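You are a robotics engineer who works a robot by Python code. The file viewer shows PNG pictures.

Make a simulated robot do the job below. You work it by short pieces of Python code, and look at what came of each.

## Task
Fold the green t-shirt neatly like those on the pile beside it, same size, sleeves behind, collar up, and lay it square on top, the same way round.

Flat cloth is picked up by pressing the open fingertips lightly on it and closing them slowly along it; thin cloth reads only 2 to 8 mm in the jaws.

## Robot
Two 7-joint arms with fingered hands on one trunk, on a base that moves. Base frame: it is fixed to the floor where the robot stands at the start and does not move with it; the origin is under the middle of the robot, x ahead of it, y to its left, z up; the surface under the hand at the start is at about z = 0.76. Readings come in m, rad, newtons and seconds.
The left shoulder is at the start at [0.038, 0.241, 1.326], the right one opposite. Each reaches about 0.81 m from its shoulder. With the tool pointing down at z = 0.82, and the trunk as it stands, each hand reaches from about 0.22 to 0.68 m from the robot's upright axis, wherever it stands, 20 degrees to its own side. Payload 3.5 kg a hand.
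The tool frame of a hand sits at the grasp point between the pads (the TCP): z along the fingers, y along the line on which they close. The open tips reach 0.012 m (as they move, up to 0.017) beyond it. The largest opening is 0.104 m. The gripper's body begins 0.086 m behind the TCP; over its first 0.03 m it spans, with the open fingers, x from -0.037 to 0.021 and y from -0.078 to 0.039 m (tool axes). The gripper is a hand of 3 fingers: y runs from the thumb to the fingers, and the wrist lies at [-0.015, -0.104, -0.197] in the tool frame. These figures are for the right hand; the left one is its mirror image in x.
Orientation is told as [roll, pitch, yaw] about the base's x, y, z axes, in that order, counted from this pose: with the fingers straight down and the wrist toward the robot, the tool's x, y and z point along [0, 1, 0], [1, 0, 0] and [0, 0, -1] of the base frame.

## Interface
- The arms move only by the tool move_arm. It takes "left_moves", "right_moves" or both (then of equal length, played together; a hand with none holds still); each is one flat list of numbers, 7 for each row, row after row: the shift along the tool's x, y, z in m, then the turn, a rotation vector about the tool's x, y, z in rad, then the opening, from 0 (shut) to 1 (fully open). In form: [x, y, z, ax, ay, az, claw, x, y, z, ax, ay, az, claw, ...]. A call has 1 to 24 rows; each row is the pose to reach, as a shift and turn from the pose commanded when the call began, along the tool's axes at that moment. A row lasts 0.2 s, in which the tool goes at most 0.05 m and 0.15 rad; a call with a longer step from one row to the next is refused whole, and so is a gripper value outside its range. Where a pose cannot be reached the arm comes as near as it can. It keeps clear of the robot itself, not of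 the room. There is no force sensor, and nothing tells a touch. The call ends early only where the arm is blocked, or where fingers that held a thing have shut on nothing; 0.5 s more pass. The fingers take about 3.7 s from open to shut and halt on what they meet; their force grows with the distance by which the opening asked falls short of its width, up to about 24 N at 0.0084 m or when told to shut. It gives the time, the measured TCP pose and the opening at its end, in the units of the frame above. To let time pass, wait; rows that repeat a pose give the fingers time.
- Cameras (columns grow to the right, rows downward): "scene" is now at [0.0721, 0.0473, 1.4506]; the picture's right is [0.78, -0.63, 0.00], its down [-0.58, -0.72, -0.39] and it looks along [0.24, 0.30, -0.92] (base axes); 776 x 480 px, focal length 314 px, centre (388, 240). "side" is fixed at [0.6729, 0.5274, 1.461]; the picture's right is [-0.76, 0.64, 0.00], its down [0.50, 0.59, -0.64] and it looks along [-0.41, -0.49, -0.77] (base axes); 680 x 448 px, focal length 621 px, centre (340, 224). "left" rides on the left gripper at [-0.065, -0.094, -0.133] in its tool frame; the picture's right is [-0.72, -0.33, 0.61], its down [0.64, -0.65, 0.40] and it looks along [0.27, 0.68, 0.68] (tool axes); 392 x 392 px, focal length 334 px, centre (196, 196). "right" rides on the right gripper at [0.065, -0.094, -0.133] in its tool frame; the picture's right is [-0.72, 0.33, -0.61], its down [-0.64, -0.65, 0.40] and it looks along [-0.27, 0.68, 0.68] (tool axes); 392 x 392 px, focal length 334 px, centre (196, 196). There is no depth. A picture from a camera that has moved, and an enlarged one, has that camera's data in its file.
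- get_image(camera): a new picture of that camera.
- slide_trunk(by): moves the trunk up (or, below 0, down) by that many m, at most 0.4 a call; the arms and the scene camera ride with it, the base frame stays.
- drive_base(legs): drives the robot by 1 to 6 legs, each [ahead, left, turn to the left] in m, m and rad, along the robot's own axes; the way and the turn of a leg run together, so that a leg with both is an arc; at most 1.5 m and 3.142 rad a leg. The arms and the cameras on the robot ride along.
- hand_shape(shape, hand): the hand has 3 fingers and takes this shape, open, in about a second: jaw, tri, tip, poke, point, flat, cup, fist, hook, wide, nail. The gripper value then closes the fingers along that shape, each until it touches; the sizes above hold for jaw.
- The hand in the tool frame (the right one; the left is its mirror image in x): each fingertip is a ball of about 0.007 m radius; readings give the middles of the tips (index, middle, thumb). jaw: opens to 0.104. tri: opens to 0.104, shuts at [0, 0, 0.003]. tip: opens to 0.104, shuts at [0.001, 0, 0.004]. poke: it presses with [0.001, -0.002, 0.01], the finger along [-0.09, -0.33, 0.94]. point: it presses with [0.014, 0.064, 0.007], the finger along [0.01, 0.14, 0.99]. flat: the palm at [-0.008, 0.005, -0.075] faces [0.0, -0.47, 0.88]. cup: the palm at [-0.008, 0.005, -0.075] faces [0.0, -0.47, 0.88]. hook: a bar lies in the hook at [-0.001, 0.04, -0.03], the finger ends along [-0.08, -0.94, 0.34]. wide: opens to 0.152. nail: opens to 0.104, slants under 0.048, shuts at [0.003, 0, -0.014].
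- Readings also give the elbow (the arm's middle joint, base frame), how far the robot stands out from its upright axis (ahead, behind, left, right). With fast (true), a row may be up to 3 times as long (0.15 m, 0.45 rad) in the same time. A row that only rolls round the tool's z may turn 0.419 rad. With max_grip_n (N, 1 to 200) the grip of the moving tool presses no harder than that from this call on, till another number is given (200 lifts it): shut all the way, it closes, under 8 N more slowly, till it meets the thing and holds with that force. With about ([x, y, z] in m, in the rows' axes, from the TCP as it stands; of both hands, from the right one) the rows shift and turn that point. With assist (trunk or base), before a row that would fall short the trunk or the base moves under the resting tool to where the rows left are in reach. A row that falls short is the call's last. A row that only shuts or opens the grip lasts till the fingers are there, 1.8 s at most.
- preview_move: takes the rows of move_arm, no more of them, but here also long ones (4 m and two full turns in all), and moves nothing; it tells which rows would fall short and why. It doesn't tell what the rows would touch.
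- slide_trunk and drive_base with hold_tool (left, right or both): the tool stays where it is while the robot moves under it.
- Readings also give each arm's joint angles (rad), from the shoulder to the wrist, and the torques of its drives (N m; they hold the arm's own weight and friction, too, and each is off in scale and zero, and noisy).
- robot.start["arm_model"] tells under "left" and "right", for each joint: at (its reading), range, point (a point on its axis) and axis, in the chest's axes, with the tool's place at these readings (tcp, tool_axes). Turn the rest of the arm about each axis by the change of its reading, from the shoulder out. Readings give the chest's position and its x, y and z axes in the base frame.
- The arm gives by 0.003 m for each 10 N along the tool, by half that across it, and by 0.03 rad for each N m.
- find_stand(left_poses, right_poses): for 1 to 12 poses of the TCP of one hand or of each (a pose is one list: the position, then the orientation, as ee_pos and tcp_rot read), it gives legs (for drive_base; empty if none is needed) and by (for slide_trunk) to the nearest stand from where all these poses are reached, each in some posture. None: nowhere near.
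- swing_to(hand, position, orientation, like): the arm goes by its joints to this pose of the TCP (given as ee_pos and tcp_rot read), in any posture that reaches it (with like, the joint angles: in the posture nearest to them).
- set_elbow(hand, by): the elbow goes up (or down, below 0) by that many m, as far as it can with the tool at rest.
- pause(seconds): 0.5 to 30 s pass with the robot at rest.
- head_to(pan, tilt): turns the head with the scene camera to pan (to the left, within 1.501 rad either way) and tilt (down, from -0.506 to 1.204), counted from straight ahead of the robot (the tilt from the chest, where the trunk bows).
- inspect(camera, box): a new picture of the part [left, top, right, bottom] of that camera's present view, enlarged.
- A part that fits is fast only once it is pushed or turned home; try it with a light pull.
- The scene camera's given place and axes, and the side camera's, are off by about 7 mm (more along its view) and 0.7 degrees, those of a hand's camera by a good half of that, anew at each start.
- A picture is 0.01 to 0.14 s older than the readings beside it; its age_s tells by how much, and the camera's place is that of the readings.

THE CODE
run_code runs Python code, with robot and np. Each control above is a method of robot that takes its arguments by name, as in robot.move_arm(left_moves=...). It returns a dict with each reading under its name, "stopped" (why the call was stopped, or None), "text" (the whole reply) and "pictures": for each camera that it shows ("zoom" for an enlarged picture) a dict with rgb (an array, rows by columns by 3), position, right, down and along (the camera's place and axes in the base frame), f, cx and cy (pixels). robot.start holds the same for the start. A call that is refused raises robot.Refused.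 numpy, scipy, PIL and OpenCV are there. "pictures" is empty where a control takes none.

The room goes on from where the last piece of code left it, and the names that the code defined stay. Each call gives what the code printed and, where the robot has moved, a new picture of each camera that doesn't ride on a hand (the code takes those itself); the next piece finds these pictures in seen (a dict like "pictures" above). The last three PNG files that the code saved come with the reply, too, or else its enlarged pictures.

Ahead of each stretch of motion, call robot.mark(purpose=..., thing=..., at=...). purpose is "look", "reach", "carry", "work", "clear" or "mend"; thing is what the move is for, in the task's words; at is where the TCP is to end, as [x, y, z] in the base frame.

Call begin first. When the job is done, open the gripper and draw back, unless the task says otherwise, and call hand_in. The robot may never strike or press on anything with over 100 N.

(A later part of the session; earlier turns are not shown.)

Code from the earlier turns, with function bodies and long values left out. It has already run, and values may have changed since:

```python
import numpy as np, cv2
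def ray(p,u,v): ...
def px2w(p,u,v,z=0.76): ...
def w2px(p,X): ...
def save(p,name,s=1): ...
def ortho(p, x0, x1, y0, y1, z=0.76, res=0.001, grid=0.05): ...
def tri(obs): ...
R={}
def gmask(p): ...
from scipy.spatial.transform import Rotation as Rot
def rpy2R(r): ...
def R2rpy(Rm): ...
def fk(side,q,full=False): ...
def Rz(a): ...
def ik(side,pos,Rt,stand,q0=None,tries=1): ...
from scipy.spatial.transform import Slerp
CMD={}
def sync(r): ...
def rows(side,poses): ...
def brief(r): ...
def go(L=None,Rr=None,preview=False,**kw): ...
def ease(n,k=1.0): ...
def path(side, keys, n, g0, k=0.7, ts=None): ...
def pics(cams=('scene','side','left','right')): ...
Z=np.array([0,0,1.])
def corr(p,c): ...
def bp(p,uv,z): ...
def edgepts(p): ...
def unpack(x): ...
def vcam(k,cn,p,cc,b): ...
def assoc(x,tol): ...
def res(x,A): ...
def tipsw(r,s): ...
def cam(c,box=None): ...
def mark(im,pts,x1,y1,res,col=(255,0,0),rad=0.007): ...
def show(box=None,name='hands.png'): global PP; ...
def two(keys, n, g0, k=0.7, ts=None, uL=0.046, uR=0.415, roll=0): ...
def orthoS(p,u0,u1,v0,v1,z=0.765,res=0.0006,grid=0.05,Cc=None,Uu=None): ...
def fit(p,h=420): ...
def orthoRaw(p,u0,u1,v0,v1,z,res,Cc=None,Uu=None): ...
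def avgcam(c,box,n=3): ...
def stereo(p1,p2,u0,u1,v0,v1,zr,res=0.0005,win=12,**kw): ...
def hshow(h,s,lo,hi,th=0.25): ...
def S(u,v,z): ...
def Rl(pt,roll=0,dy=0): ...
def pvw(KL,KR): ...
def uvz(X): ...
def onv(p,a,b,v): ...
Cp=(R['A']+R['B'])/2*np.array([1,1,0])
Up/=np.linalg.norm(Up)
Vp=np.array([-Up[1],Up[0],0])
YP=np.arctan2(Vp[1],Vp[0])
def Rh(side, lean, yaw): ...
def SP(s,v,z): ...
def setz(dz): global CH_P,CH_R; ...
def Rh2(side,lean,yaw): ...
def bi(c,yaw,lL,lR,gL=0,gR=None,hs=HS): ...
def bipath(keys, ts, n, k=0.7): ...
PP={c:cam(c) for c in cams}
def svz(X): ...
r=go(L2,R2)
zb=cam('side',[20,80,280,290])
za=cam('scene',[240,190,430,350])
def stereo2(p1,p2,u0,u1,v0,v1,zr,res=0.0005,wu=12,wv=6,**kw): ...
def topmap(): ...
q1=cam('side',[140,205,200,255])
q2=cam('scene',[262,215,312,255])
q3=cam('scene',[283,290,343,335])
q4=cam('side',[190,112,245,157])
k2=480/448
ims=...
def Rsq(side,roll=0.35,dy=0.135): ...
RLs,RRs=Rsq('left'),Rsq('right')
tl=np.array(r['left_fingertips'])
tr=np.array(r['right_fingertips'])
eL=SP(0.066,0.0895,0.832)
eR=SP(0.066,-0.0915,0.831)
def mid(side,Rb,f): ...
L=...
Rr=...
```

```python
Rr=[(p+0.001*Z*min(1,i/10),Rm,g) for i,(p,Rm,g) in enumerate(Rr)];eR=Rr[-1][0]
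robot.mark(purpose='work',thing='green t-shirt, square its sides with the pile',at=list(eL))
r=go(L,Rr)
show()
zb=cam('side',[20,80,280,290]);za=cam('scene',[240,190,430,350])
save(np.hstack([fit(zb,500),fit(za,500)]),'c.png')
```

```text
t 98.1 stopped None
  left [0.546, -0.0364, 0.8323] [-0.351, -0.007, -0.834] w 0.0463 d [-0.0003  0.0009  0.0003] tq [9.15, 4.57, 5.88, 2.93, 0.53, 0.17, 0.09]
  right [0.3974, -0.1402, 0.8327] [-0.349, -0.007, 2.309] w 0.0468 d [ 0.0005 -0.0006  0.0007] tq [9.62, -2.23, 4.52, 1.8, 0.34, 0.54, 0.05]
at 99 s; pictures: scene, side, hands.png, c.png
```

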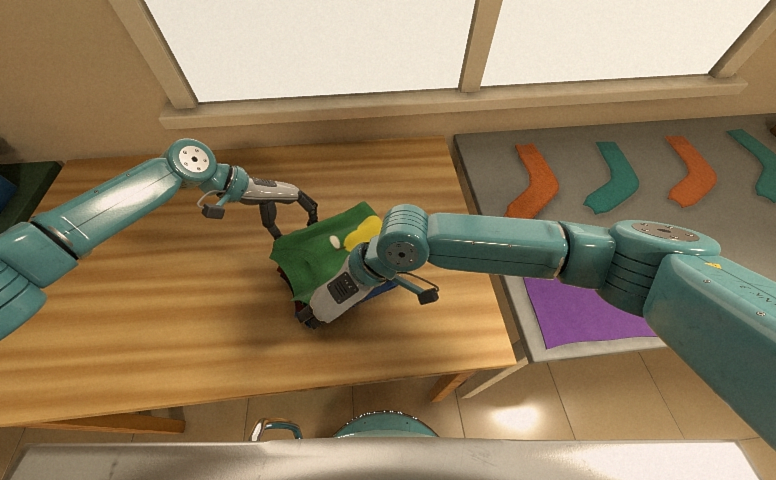

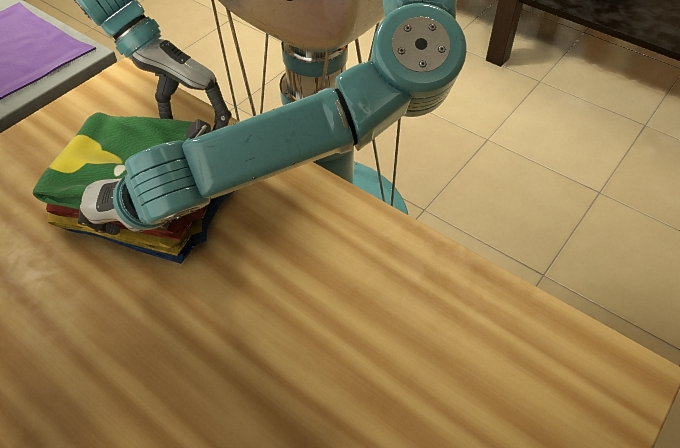

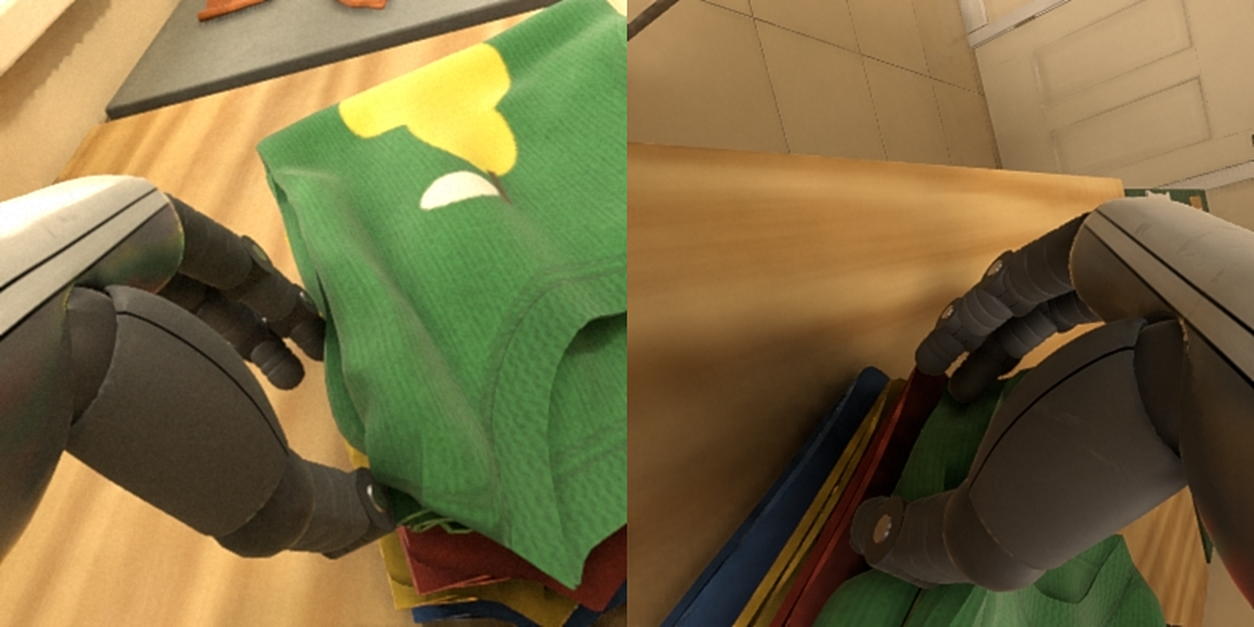

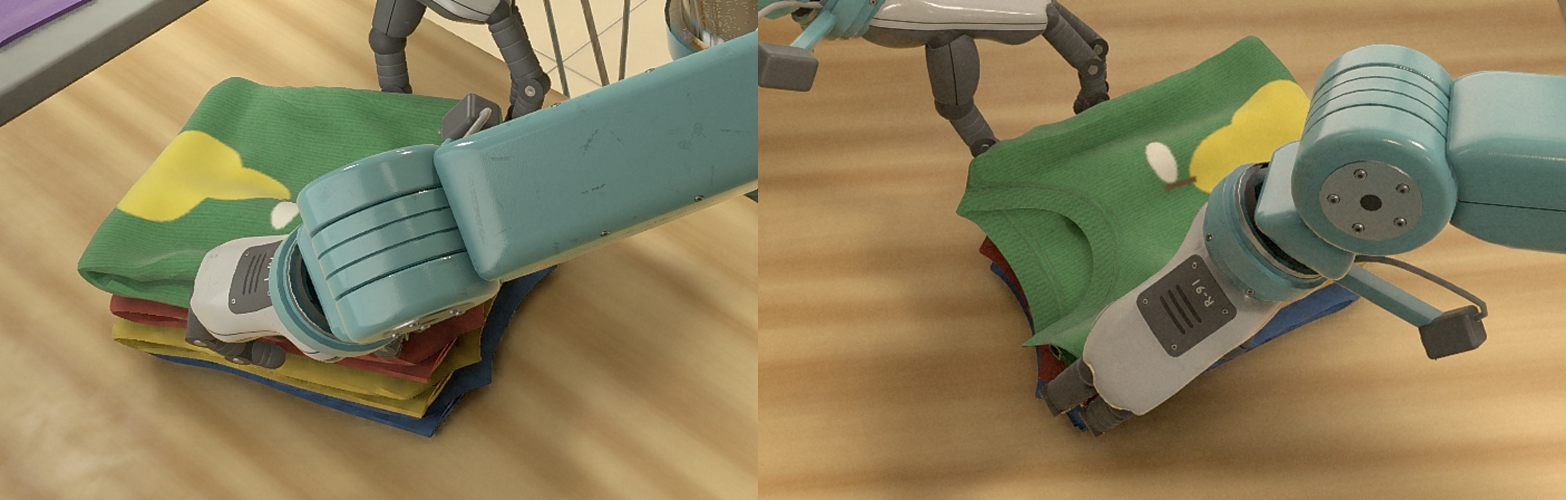

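```python
RLe,RRe=Rh2('left',0,YP+0.25),Rh2('right',0,YP-0.35)
L=path('left',[(eL+0.035*Vp+0.002*Z,RLs,0.45),(eL+0.055*Vp+0.05*Z-0.01*Up,mid('left',RLe,0.25),0.6),(SP(-0.08,0.17,0.97),RLe,1.0)],18,0.45,k=0.5,ts=[0,0.27,0.5,1])
Rr=path('right',[(eR-0.035*Vp+0.002*Z,RRs,0.45),(eR-0.055*Vp+0.05*Z+0.015*Up,mid('right',RRe,0.25),0.6),(SP(0.25,-0.19,0.97),RRe,1.0)],18,0.45,k=0.5,ts=[0,0.27,0.5,1])
pv=go(L,Rr,preview=True)
if 'every row is in reach' in pv['text']:
    robot.mark(purpose='clear',thing='green t-shirt on the pile',at=list(L[-1][0]))
    r=go(L,Rr)
    show()
    zb=cam('side',[20,80,280,290]);za=cam('scene',[240,190,430,350])
    save(np.hstack([fit(zb,500),fit(za,500)]),'c.png')
    save(np.hstack([orthoS(p,-0.05,0.26,-0.14,0.14,z=0.835,res=0.0005,grid=0.02,Cc=Cp,Uu=Up) for p in(za,zb)]),'pile.png')
```

```text
every row is in reach
left fingertips at the last pose, as now bent (base frame): [[0.549, 0.105, 0.966], [0.562, 0.118, 0.966], [0.506, 0.148, 0.967]]
right fingertips at the last pose, as now bent (base frame): [[0.406, -0.319, 0.966], [0.423, -0.315, 0.966], [0.428, -0.378, 0.967]]
t 102.8 stopped None
  left [0.5301, 0.1286, 0.9696] [-0.003, -0.011, -0.724] w 0.0955 d [-0.0001 -0.     -0.0004] tq [8.75, 8.25, 8.43, 1.42, 0.39, 0.34, 0.11]
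  right [0.4199, -0.3475, 0.97] [0.002, -0.014, 1.826] w 0.0962 d [ 0.0003 -0.0004  0.    ] tq [9.58, 2.22, 5.13, 1.06, 0.5, 0.38, 0.1]
at 106 s; pictures: scene, side, hands.png, c.png, pile.png
```

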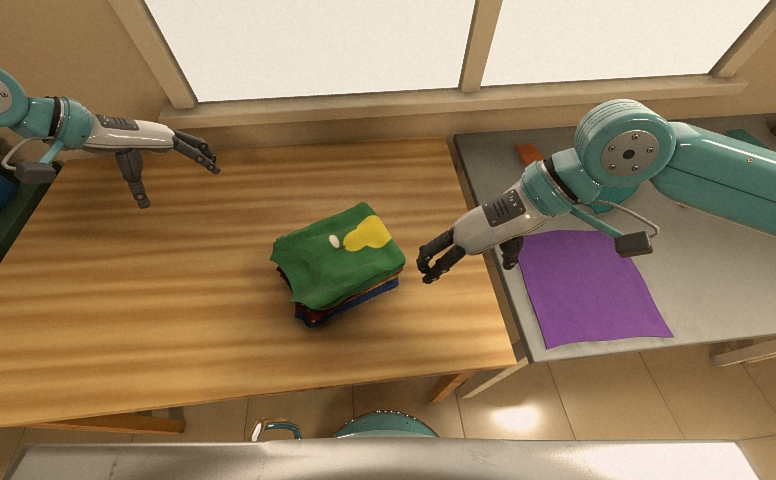

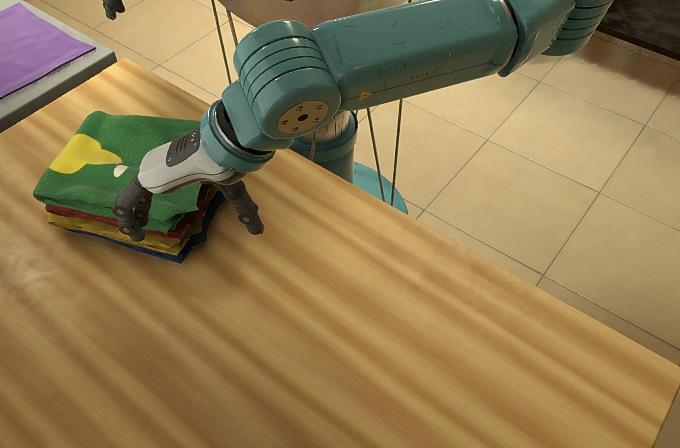

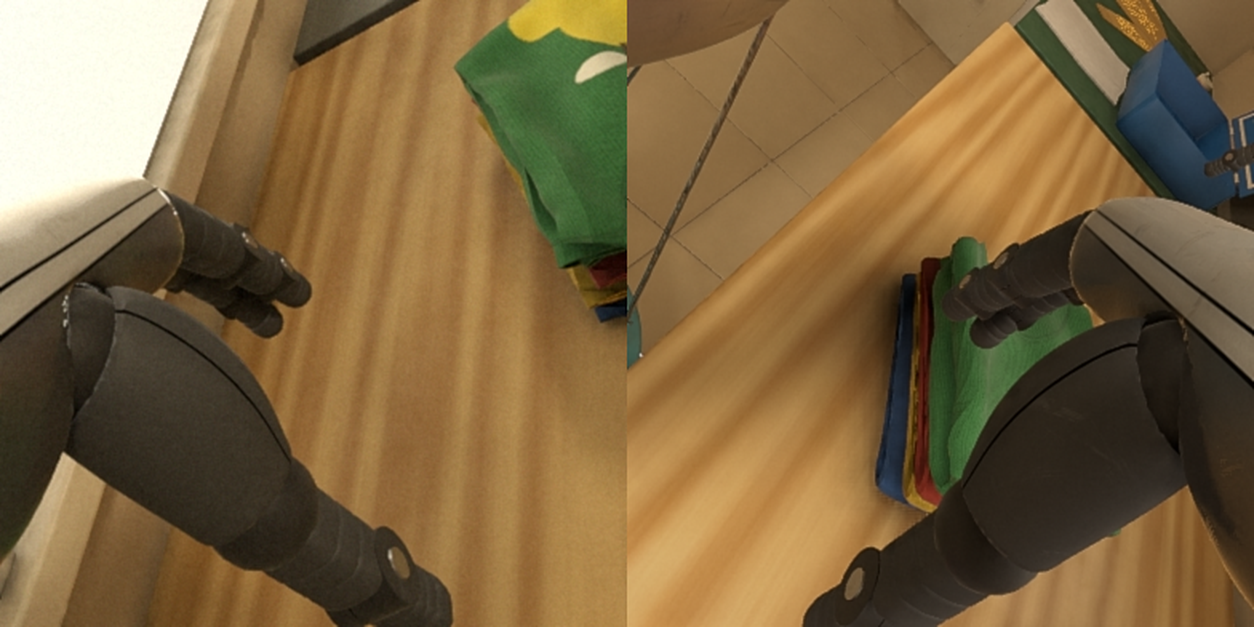

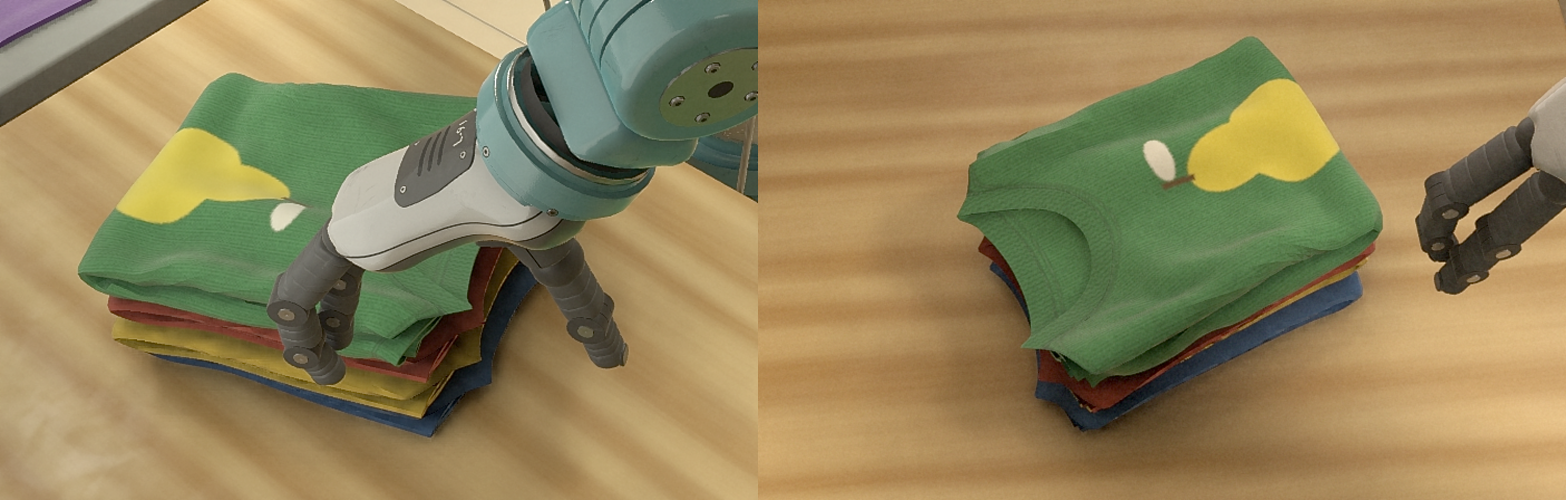

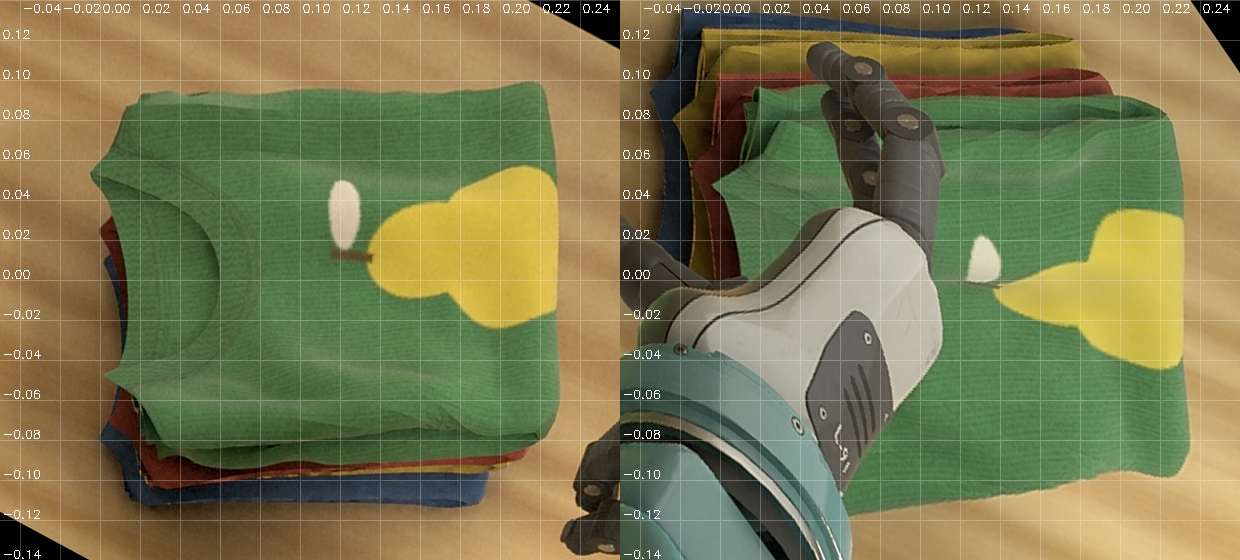

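```python
za=cam('scene',[262,197,412,330]);save(fit(za,700),'a.png')
b1=cam('right',[140,135,300,335]);b2=cam('left',[270,0,392,215]);save(np.hstack([fit(b1,650),fit(b2,650)]),'b.png')
zb=cam('side',[25,100,235,270]);save(fit(zb,650),'c.png')
```

```text
at 111 s; pictures: a.png, b.png, c.png
```

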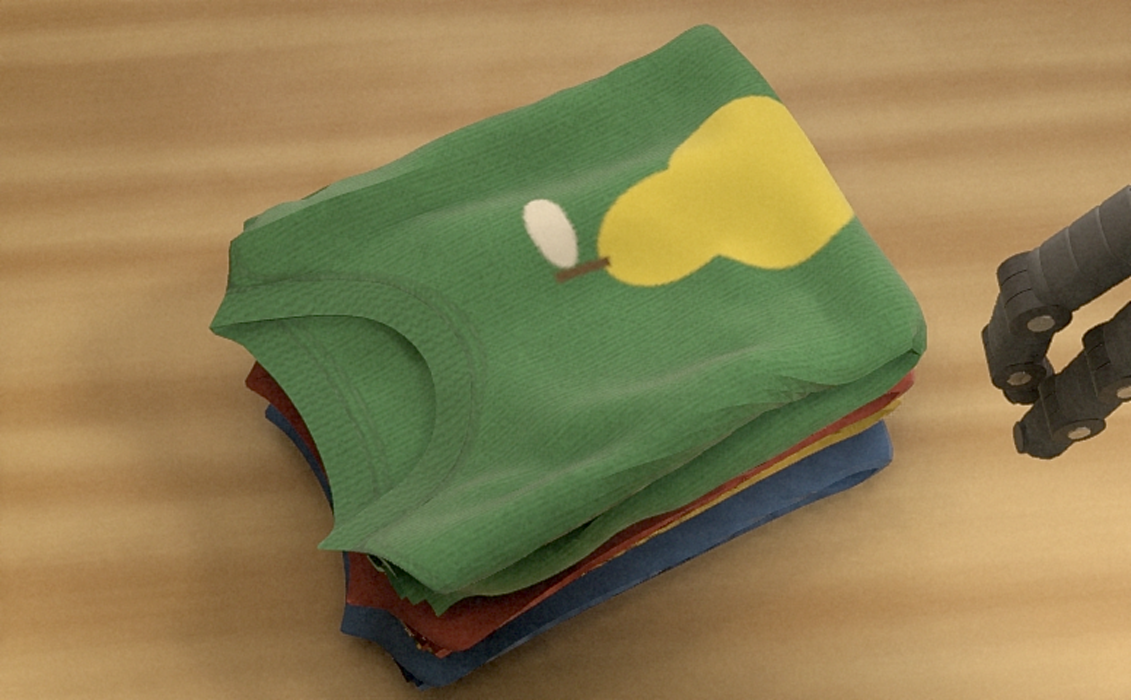

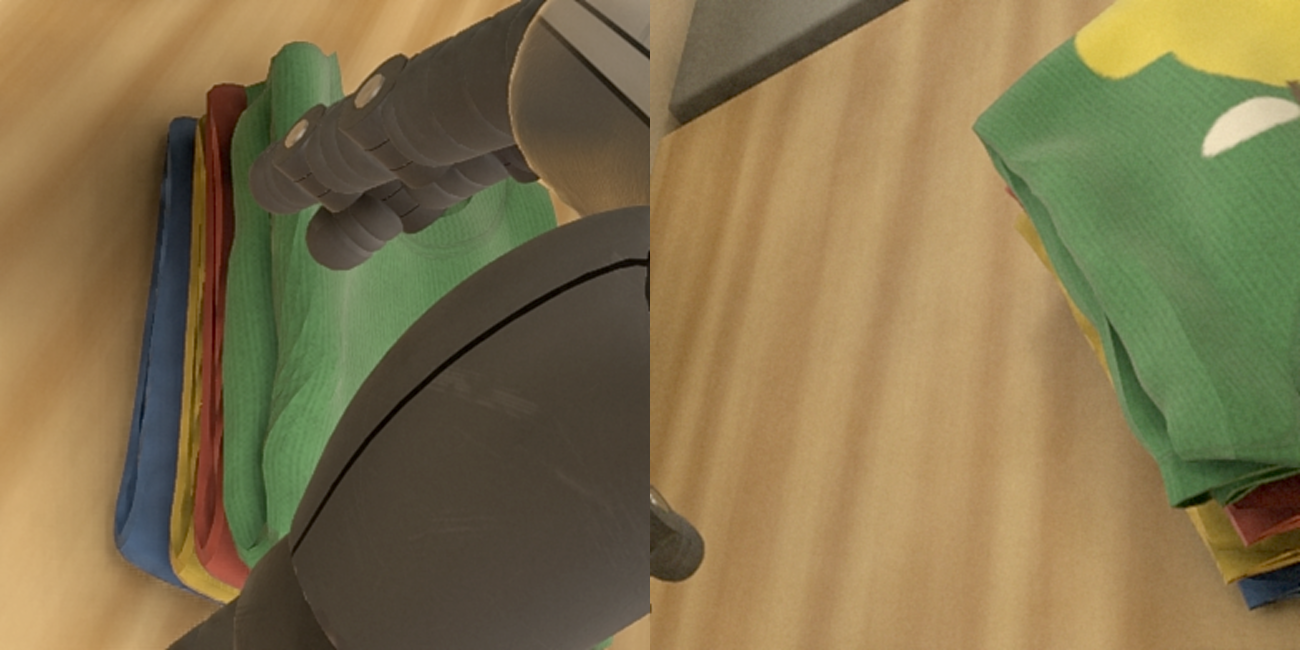

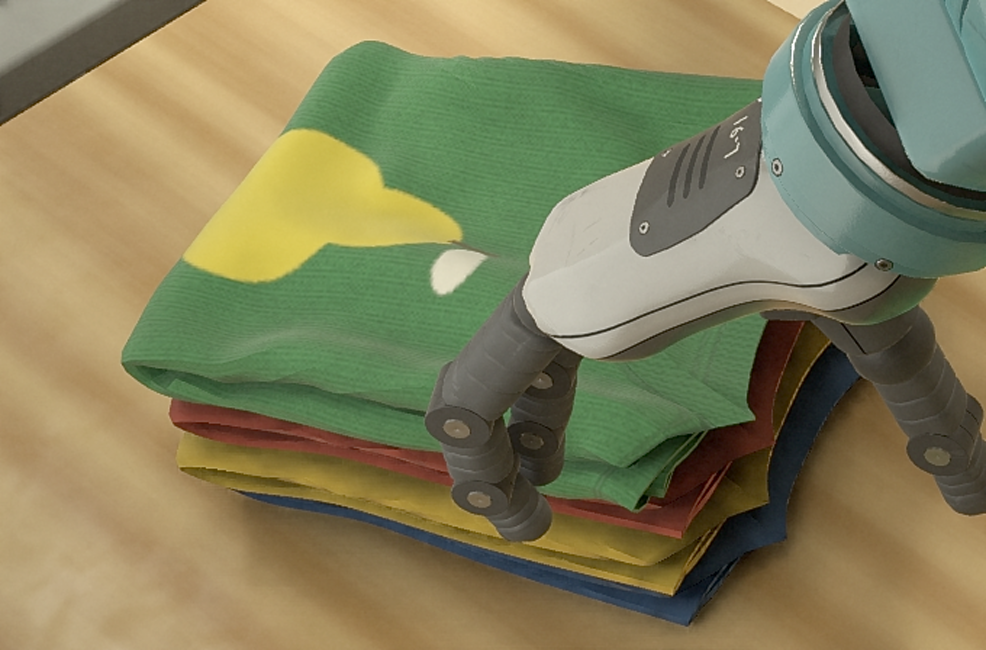

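```python
ka=480/700;kb=448/650;kh=392/650
for n_,o in {'sh near':[(za,440*ka,592*ka),(b1,285*kh,46*kh)],'hem far':[(za,246*ka,221*ka),(zb,633*kb,508*kb)],'sh far':[(za,232*ka,243*ka),(zb,625*kb,467*kb)],'col far':[(za,210*ka,327*ka),(zb,754*kb,419*kb)],'fold far':[(za,712*ka,26*ka),(zb,122*kb,360*kb)],'fold near':[(za,927*ka,330*ka),(zb,366*kb,41*kb)],'red col far':[(za,246*ka,384*ka),(zb,773*kb,445*kb)],'hem near':[(za,441*ka,613*ka),(b1,246*kh,86*kh)]}.items():
    X,e=tri(o);print(n_,svz(X),e)
print('red col far before',svz(R['A']),'near before',svz(R['B']),'near now',svz(px2w(za,349*ka,603*ka,0.8126)))
```

```text
sh near [ 0.0336 -0.091   0.8589] [0.0014 0.0014]
hem far [0.0207 0.0945 0.8334] [0.0001 0.0001]
sh far [0.0193 0.0837 0.8426] [0.0064 0.0064]
col far [-0.0051  0.051   0.8389] [0.0006 0.0006]
fold far [0.2168 0.0883 0.8445] [0.001 0.001]
fold near [ 0.2171 -0.0813  0.8516] [0.0037 0.0037]
red col far [-0.003   0.0399  0.8118] [0.0003 0.0003]
hem near [ 0.0301 -0.0843  0.827 ] [0.0008 0.0008]
red col far before [0.0014 0.0506 0.8115] near before [-0.0014 -0.0506  0.8126] near now [ 0.0027 -0.0603  0.8126]
at 111 s; pictures: none, as the robot has not moved
```

Request:
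hand_in()

```text
Handed in.
```

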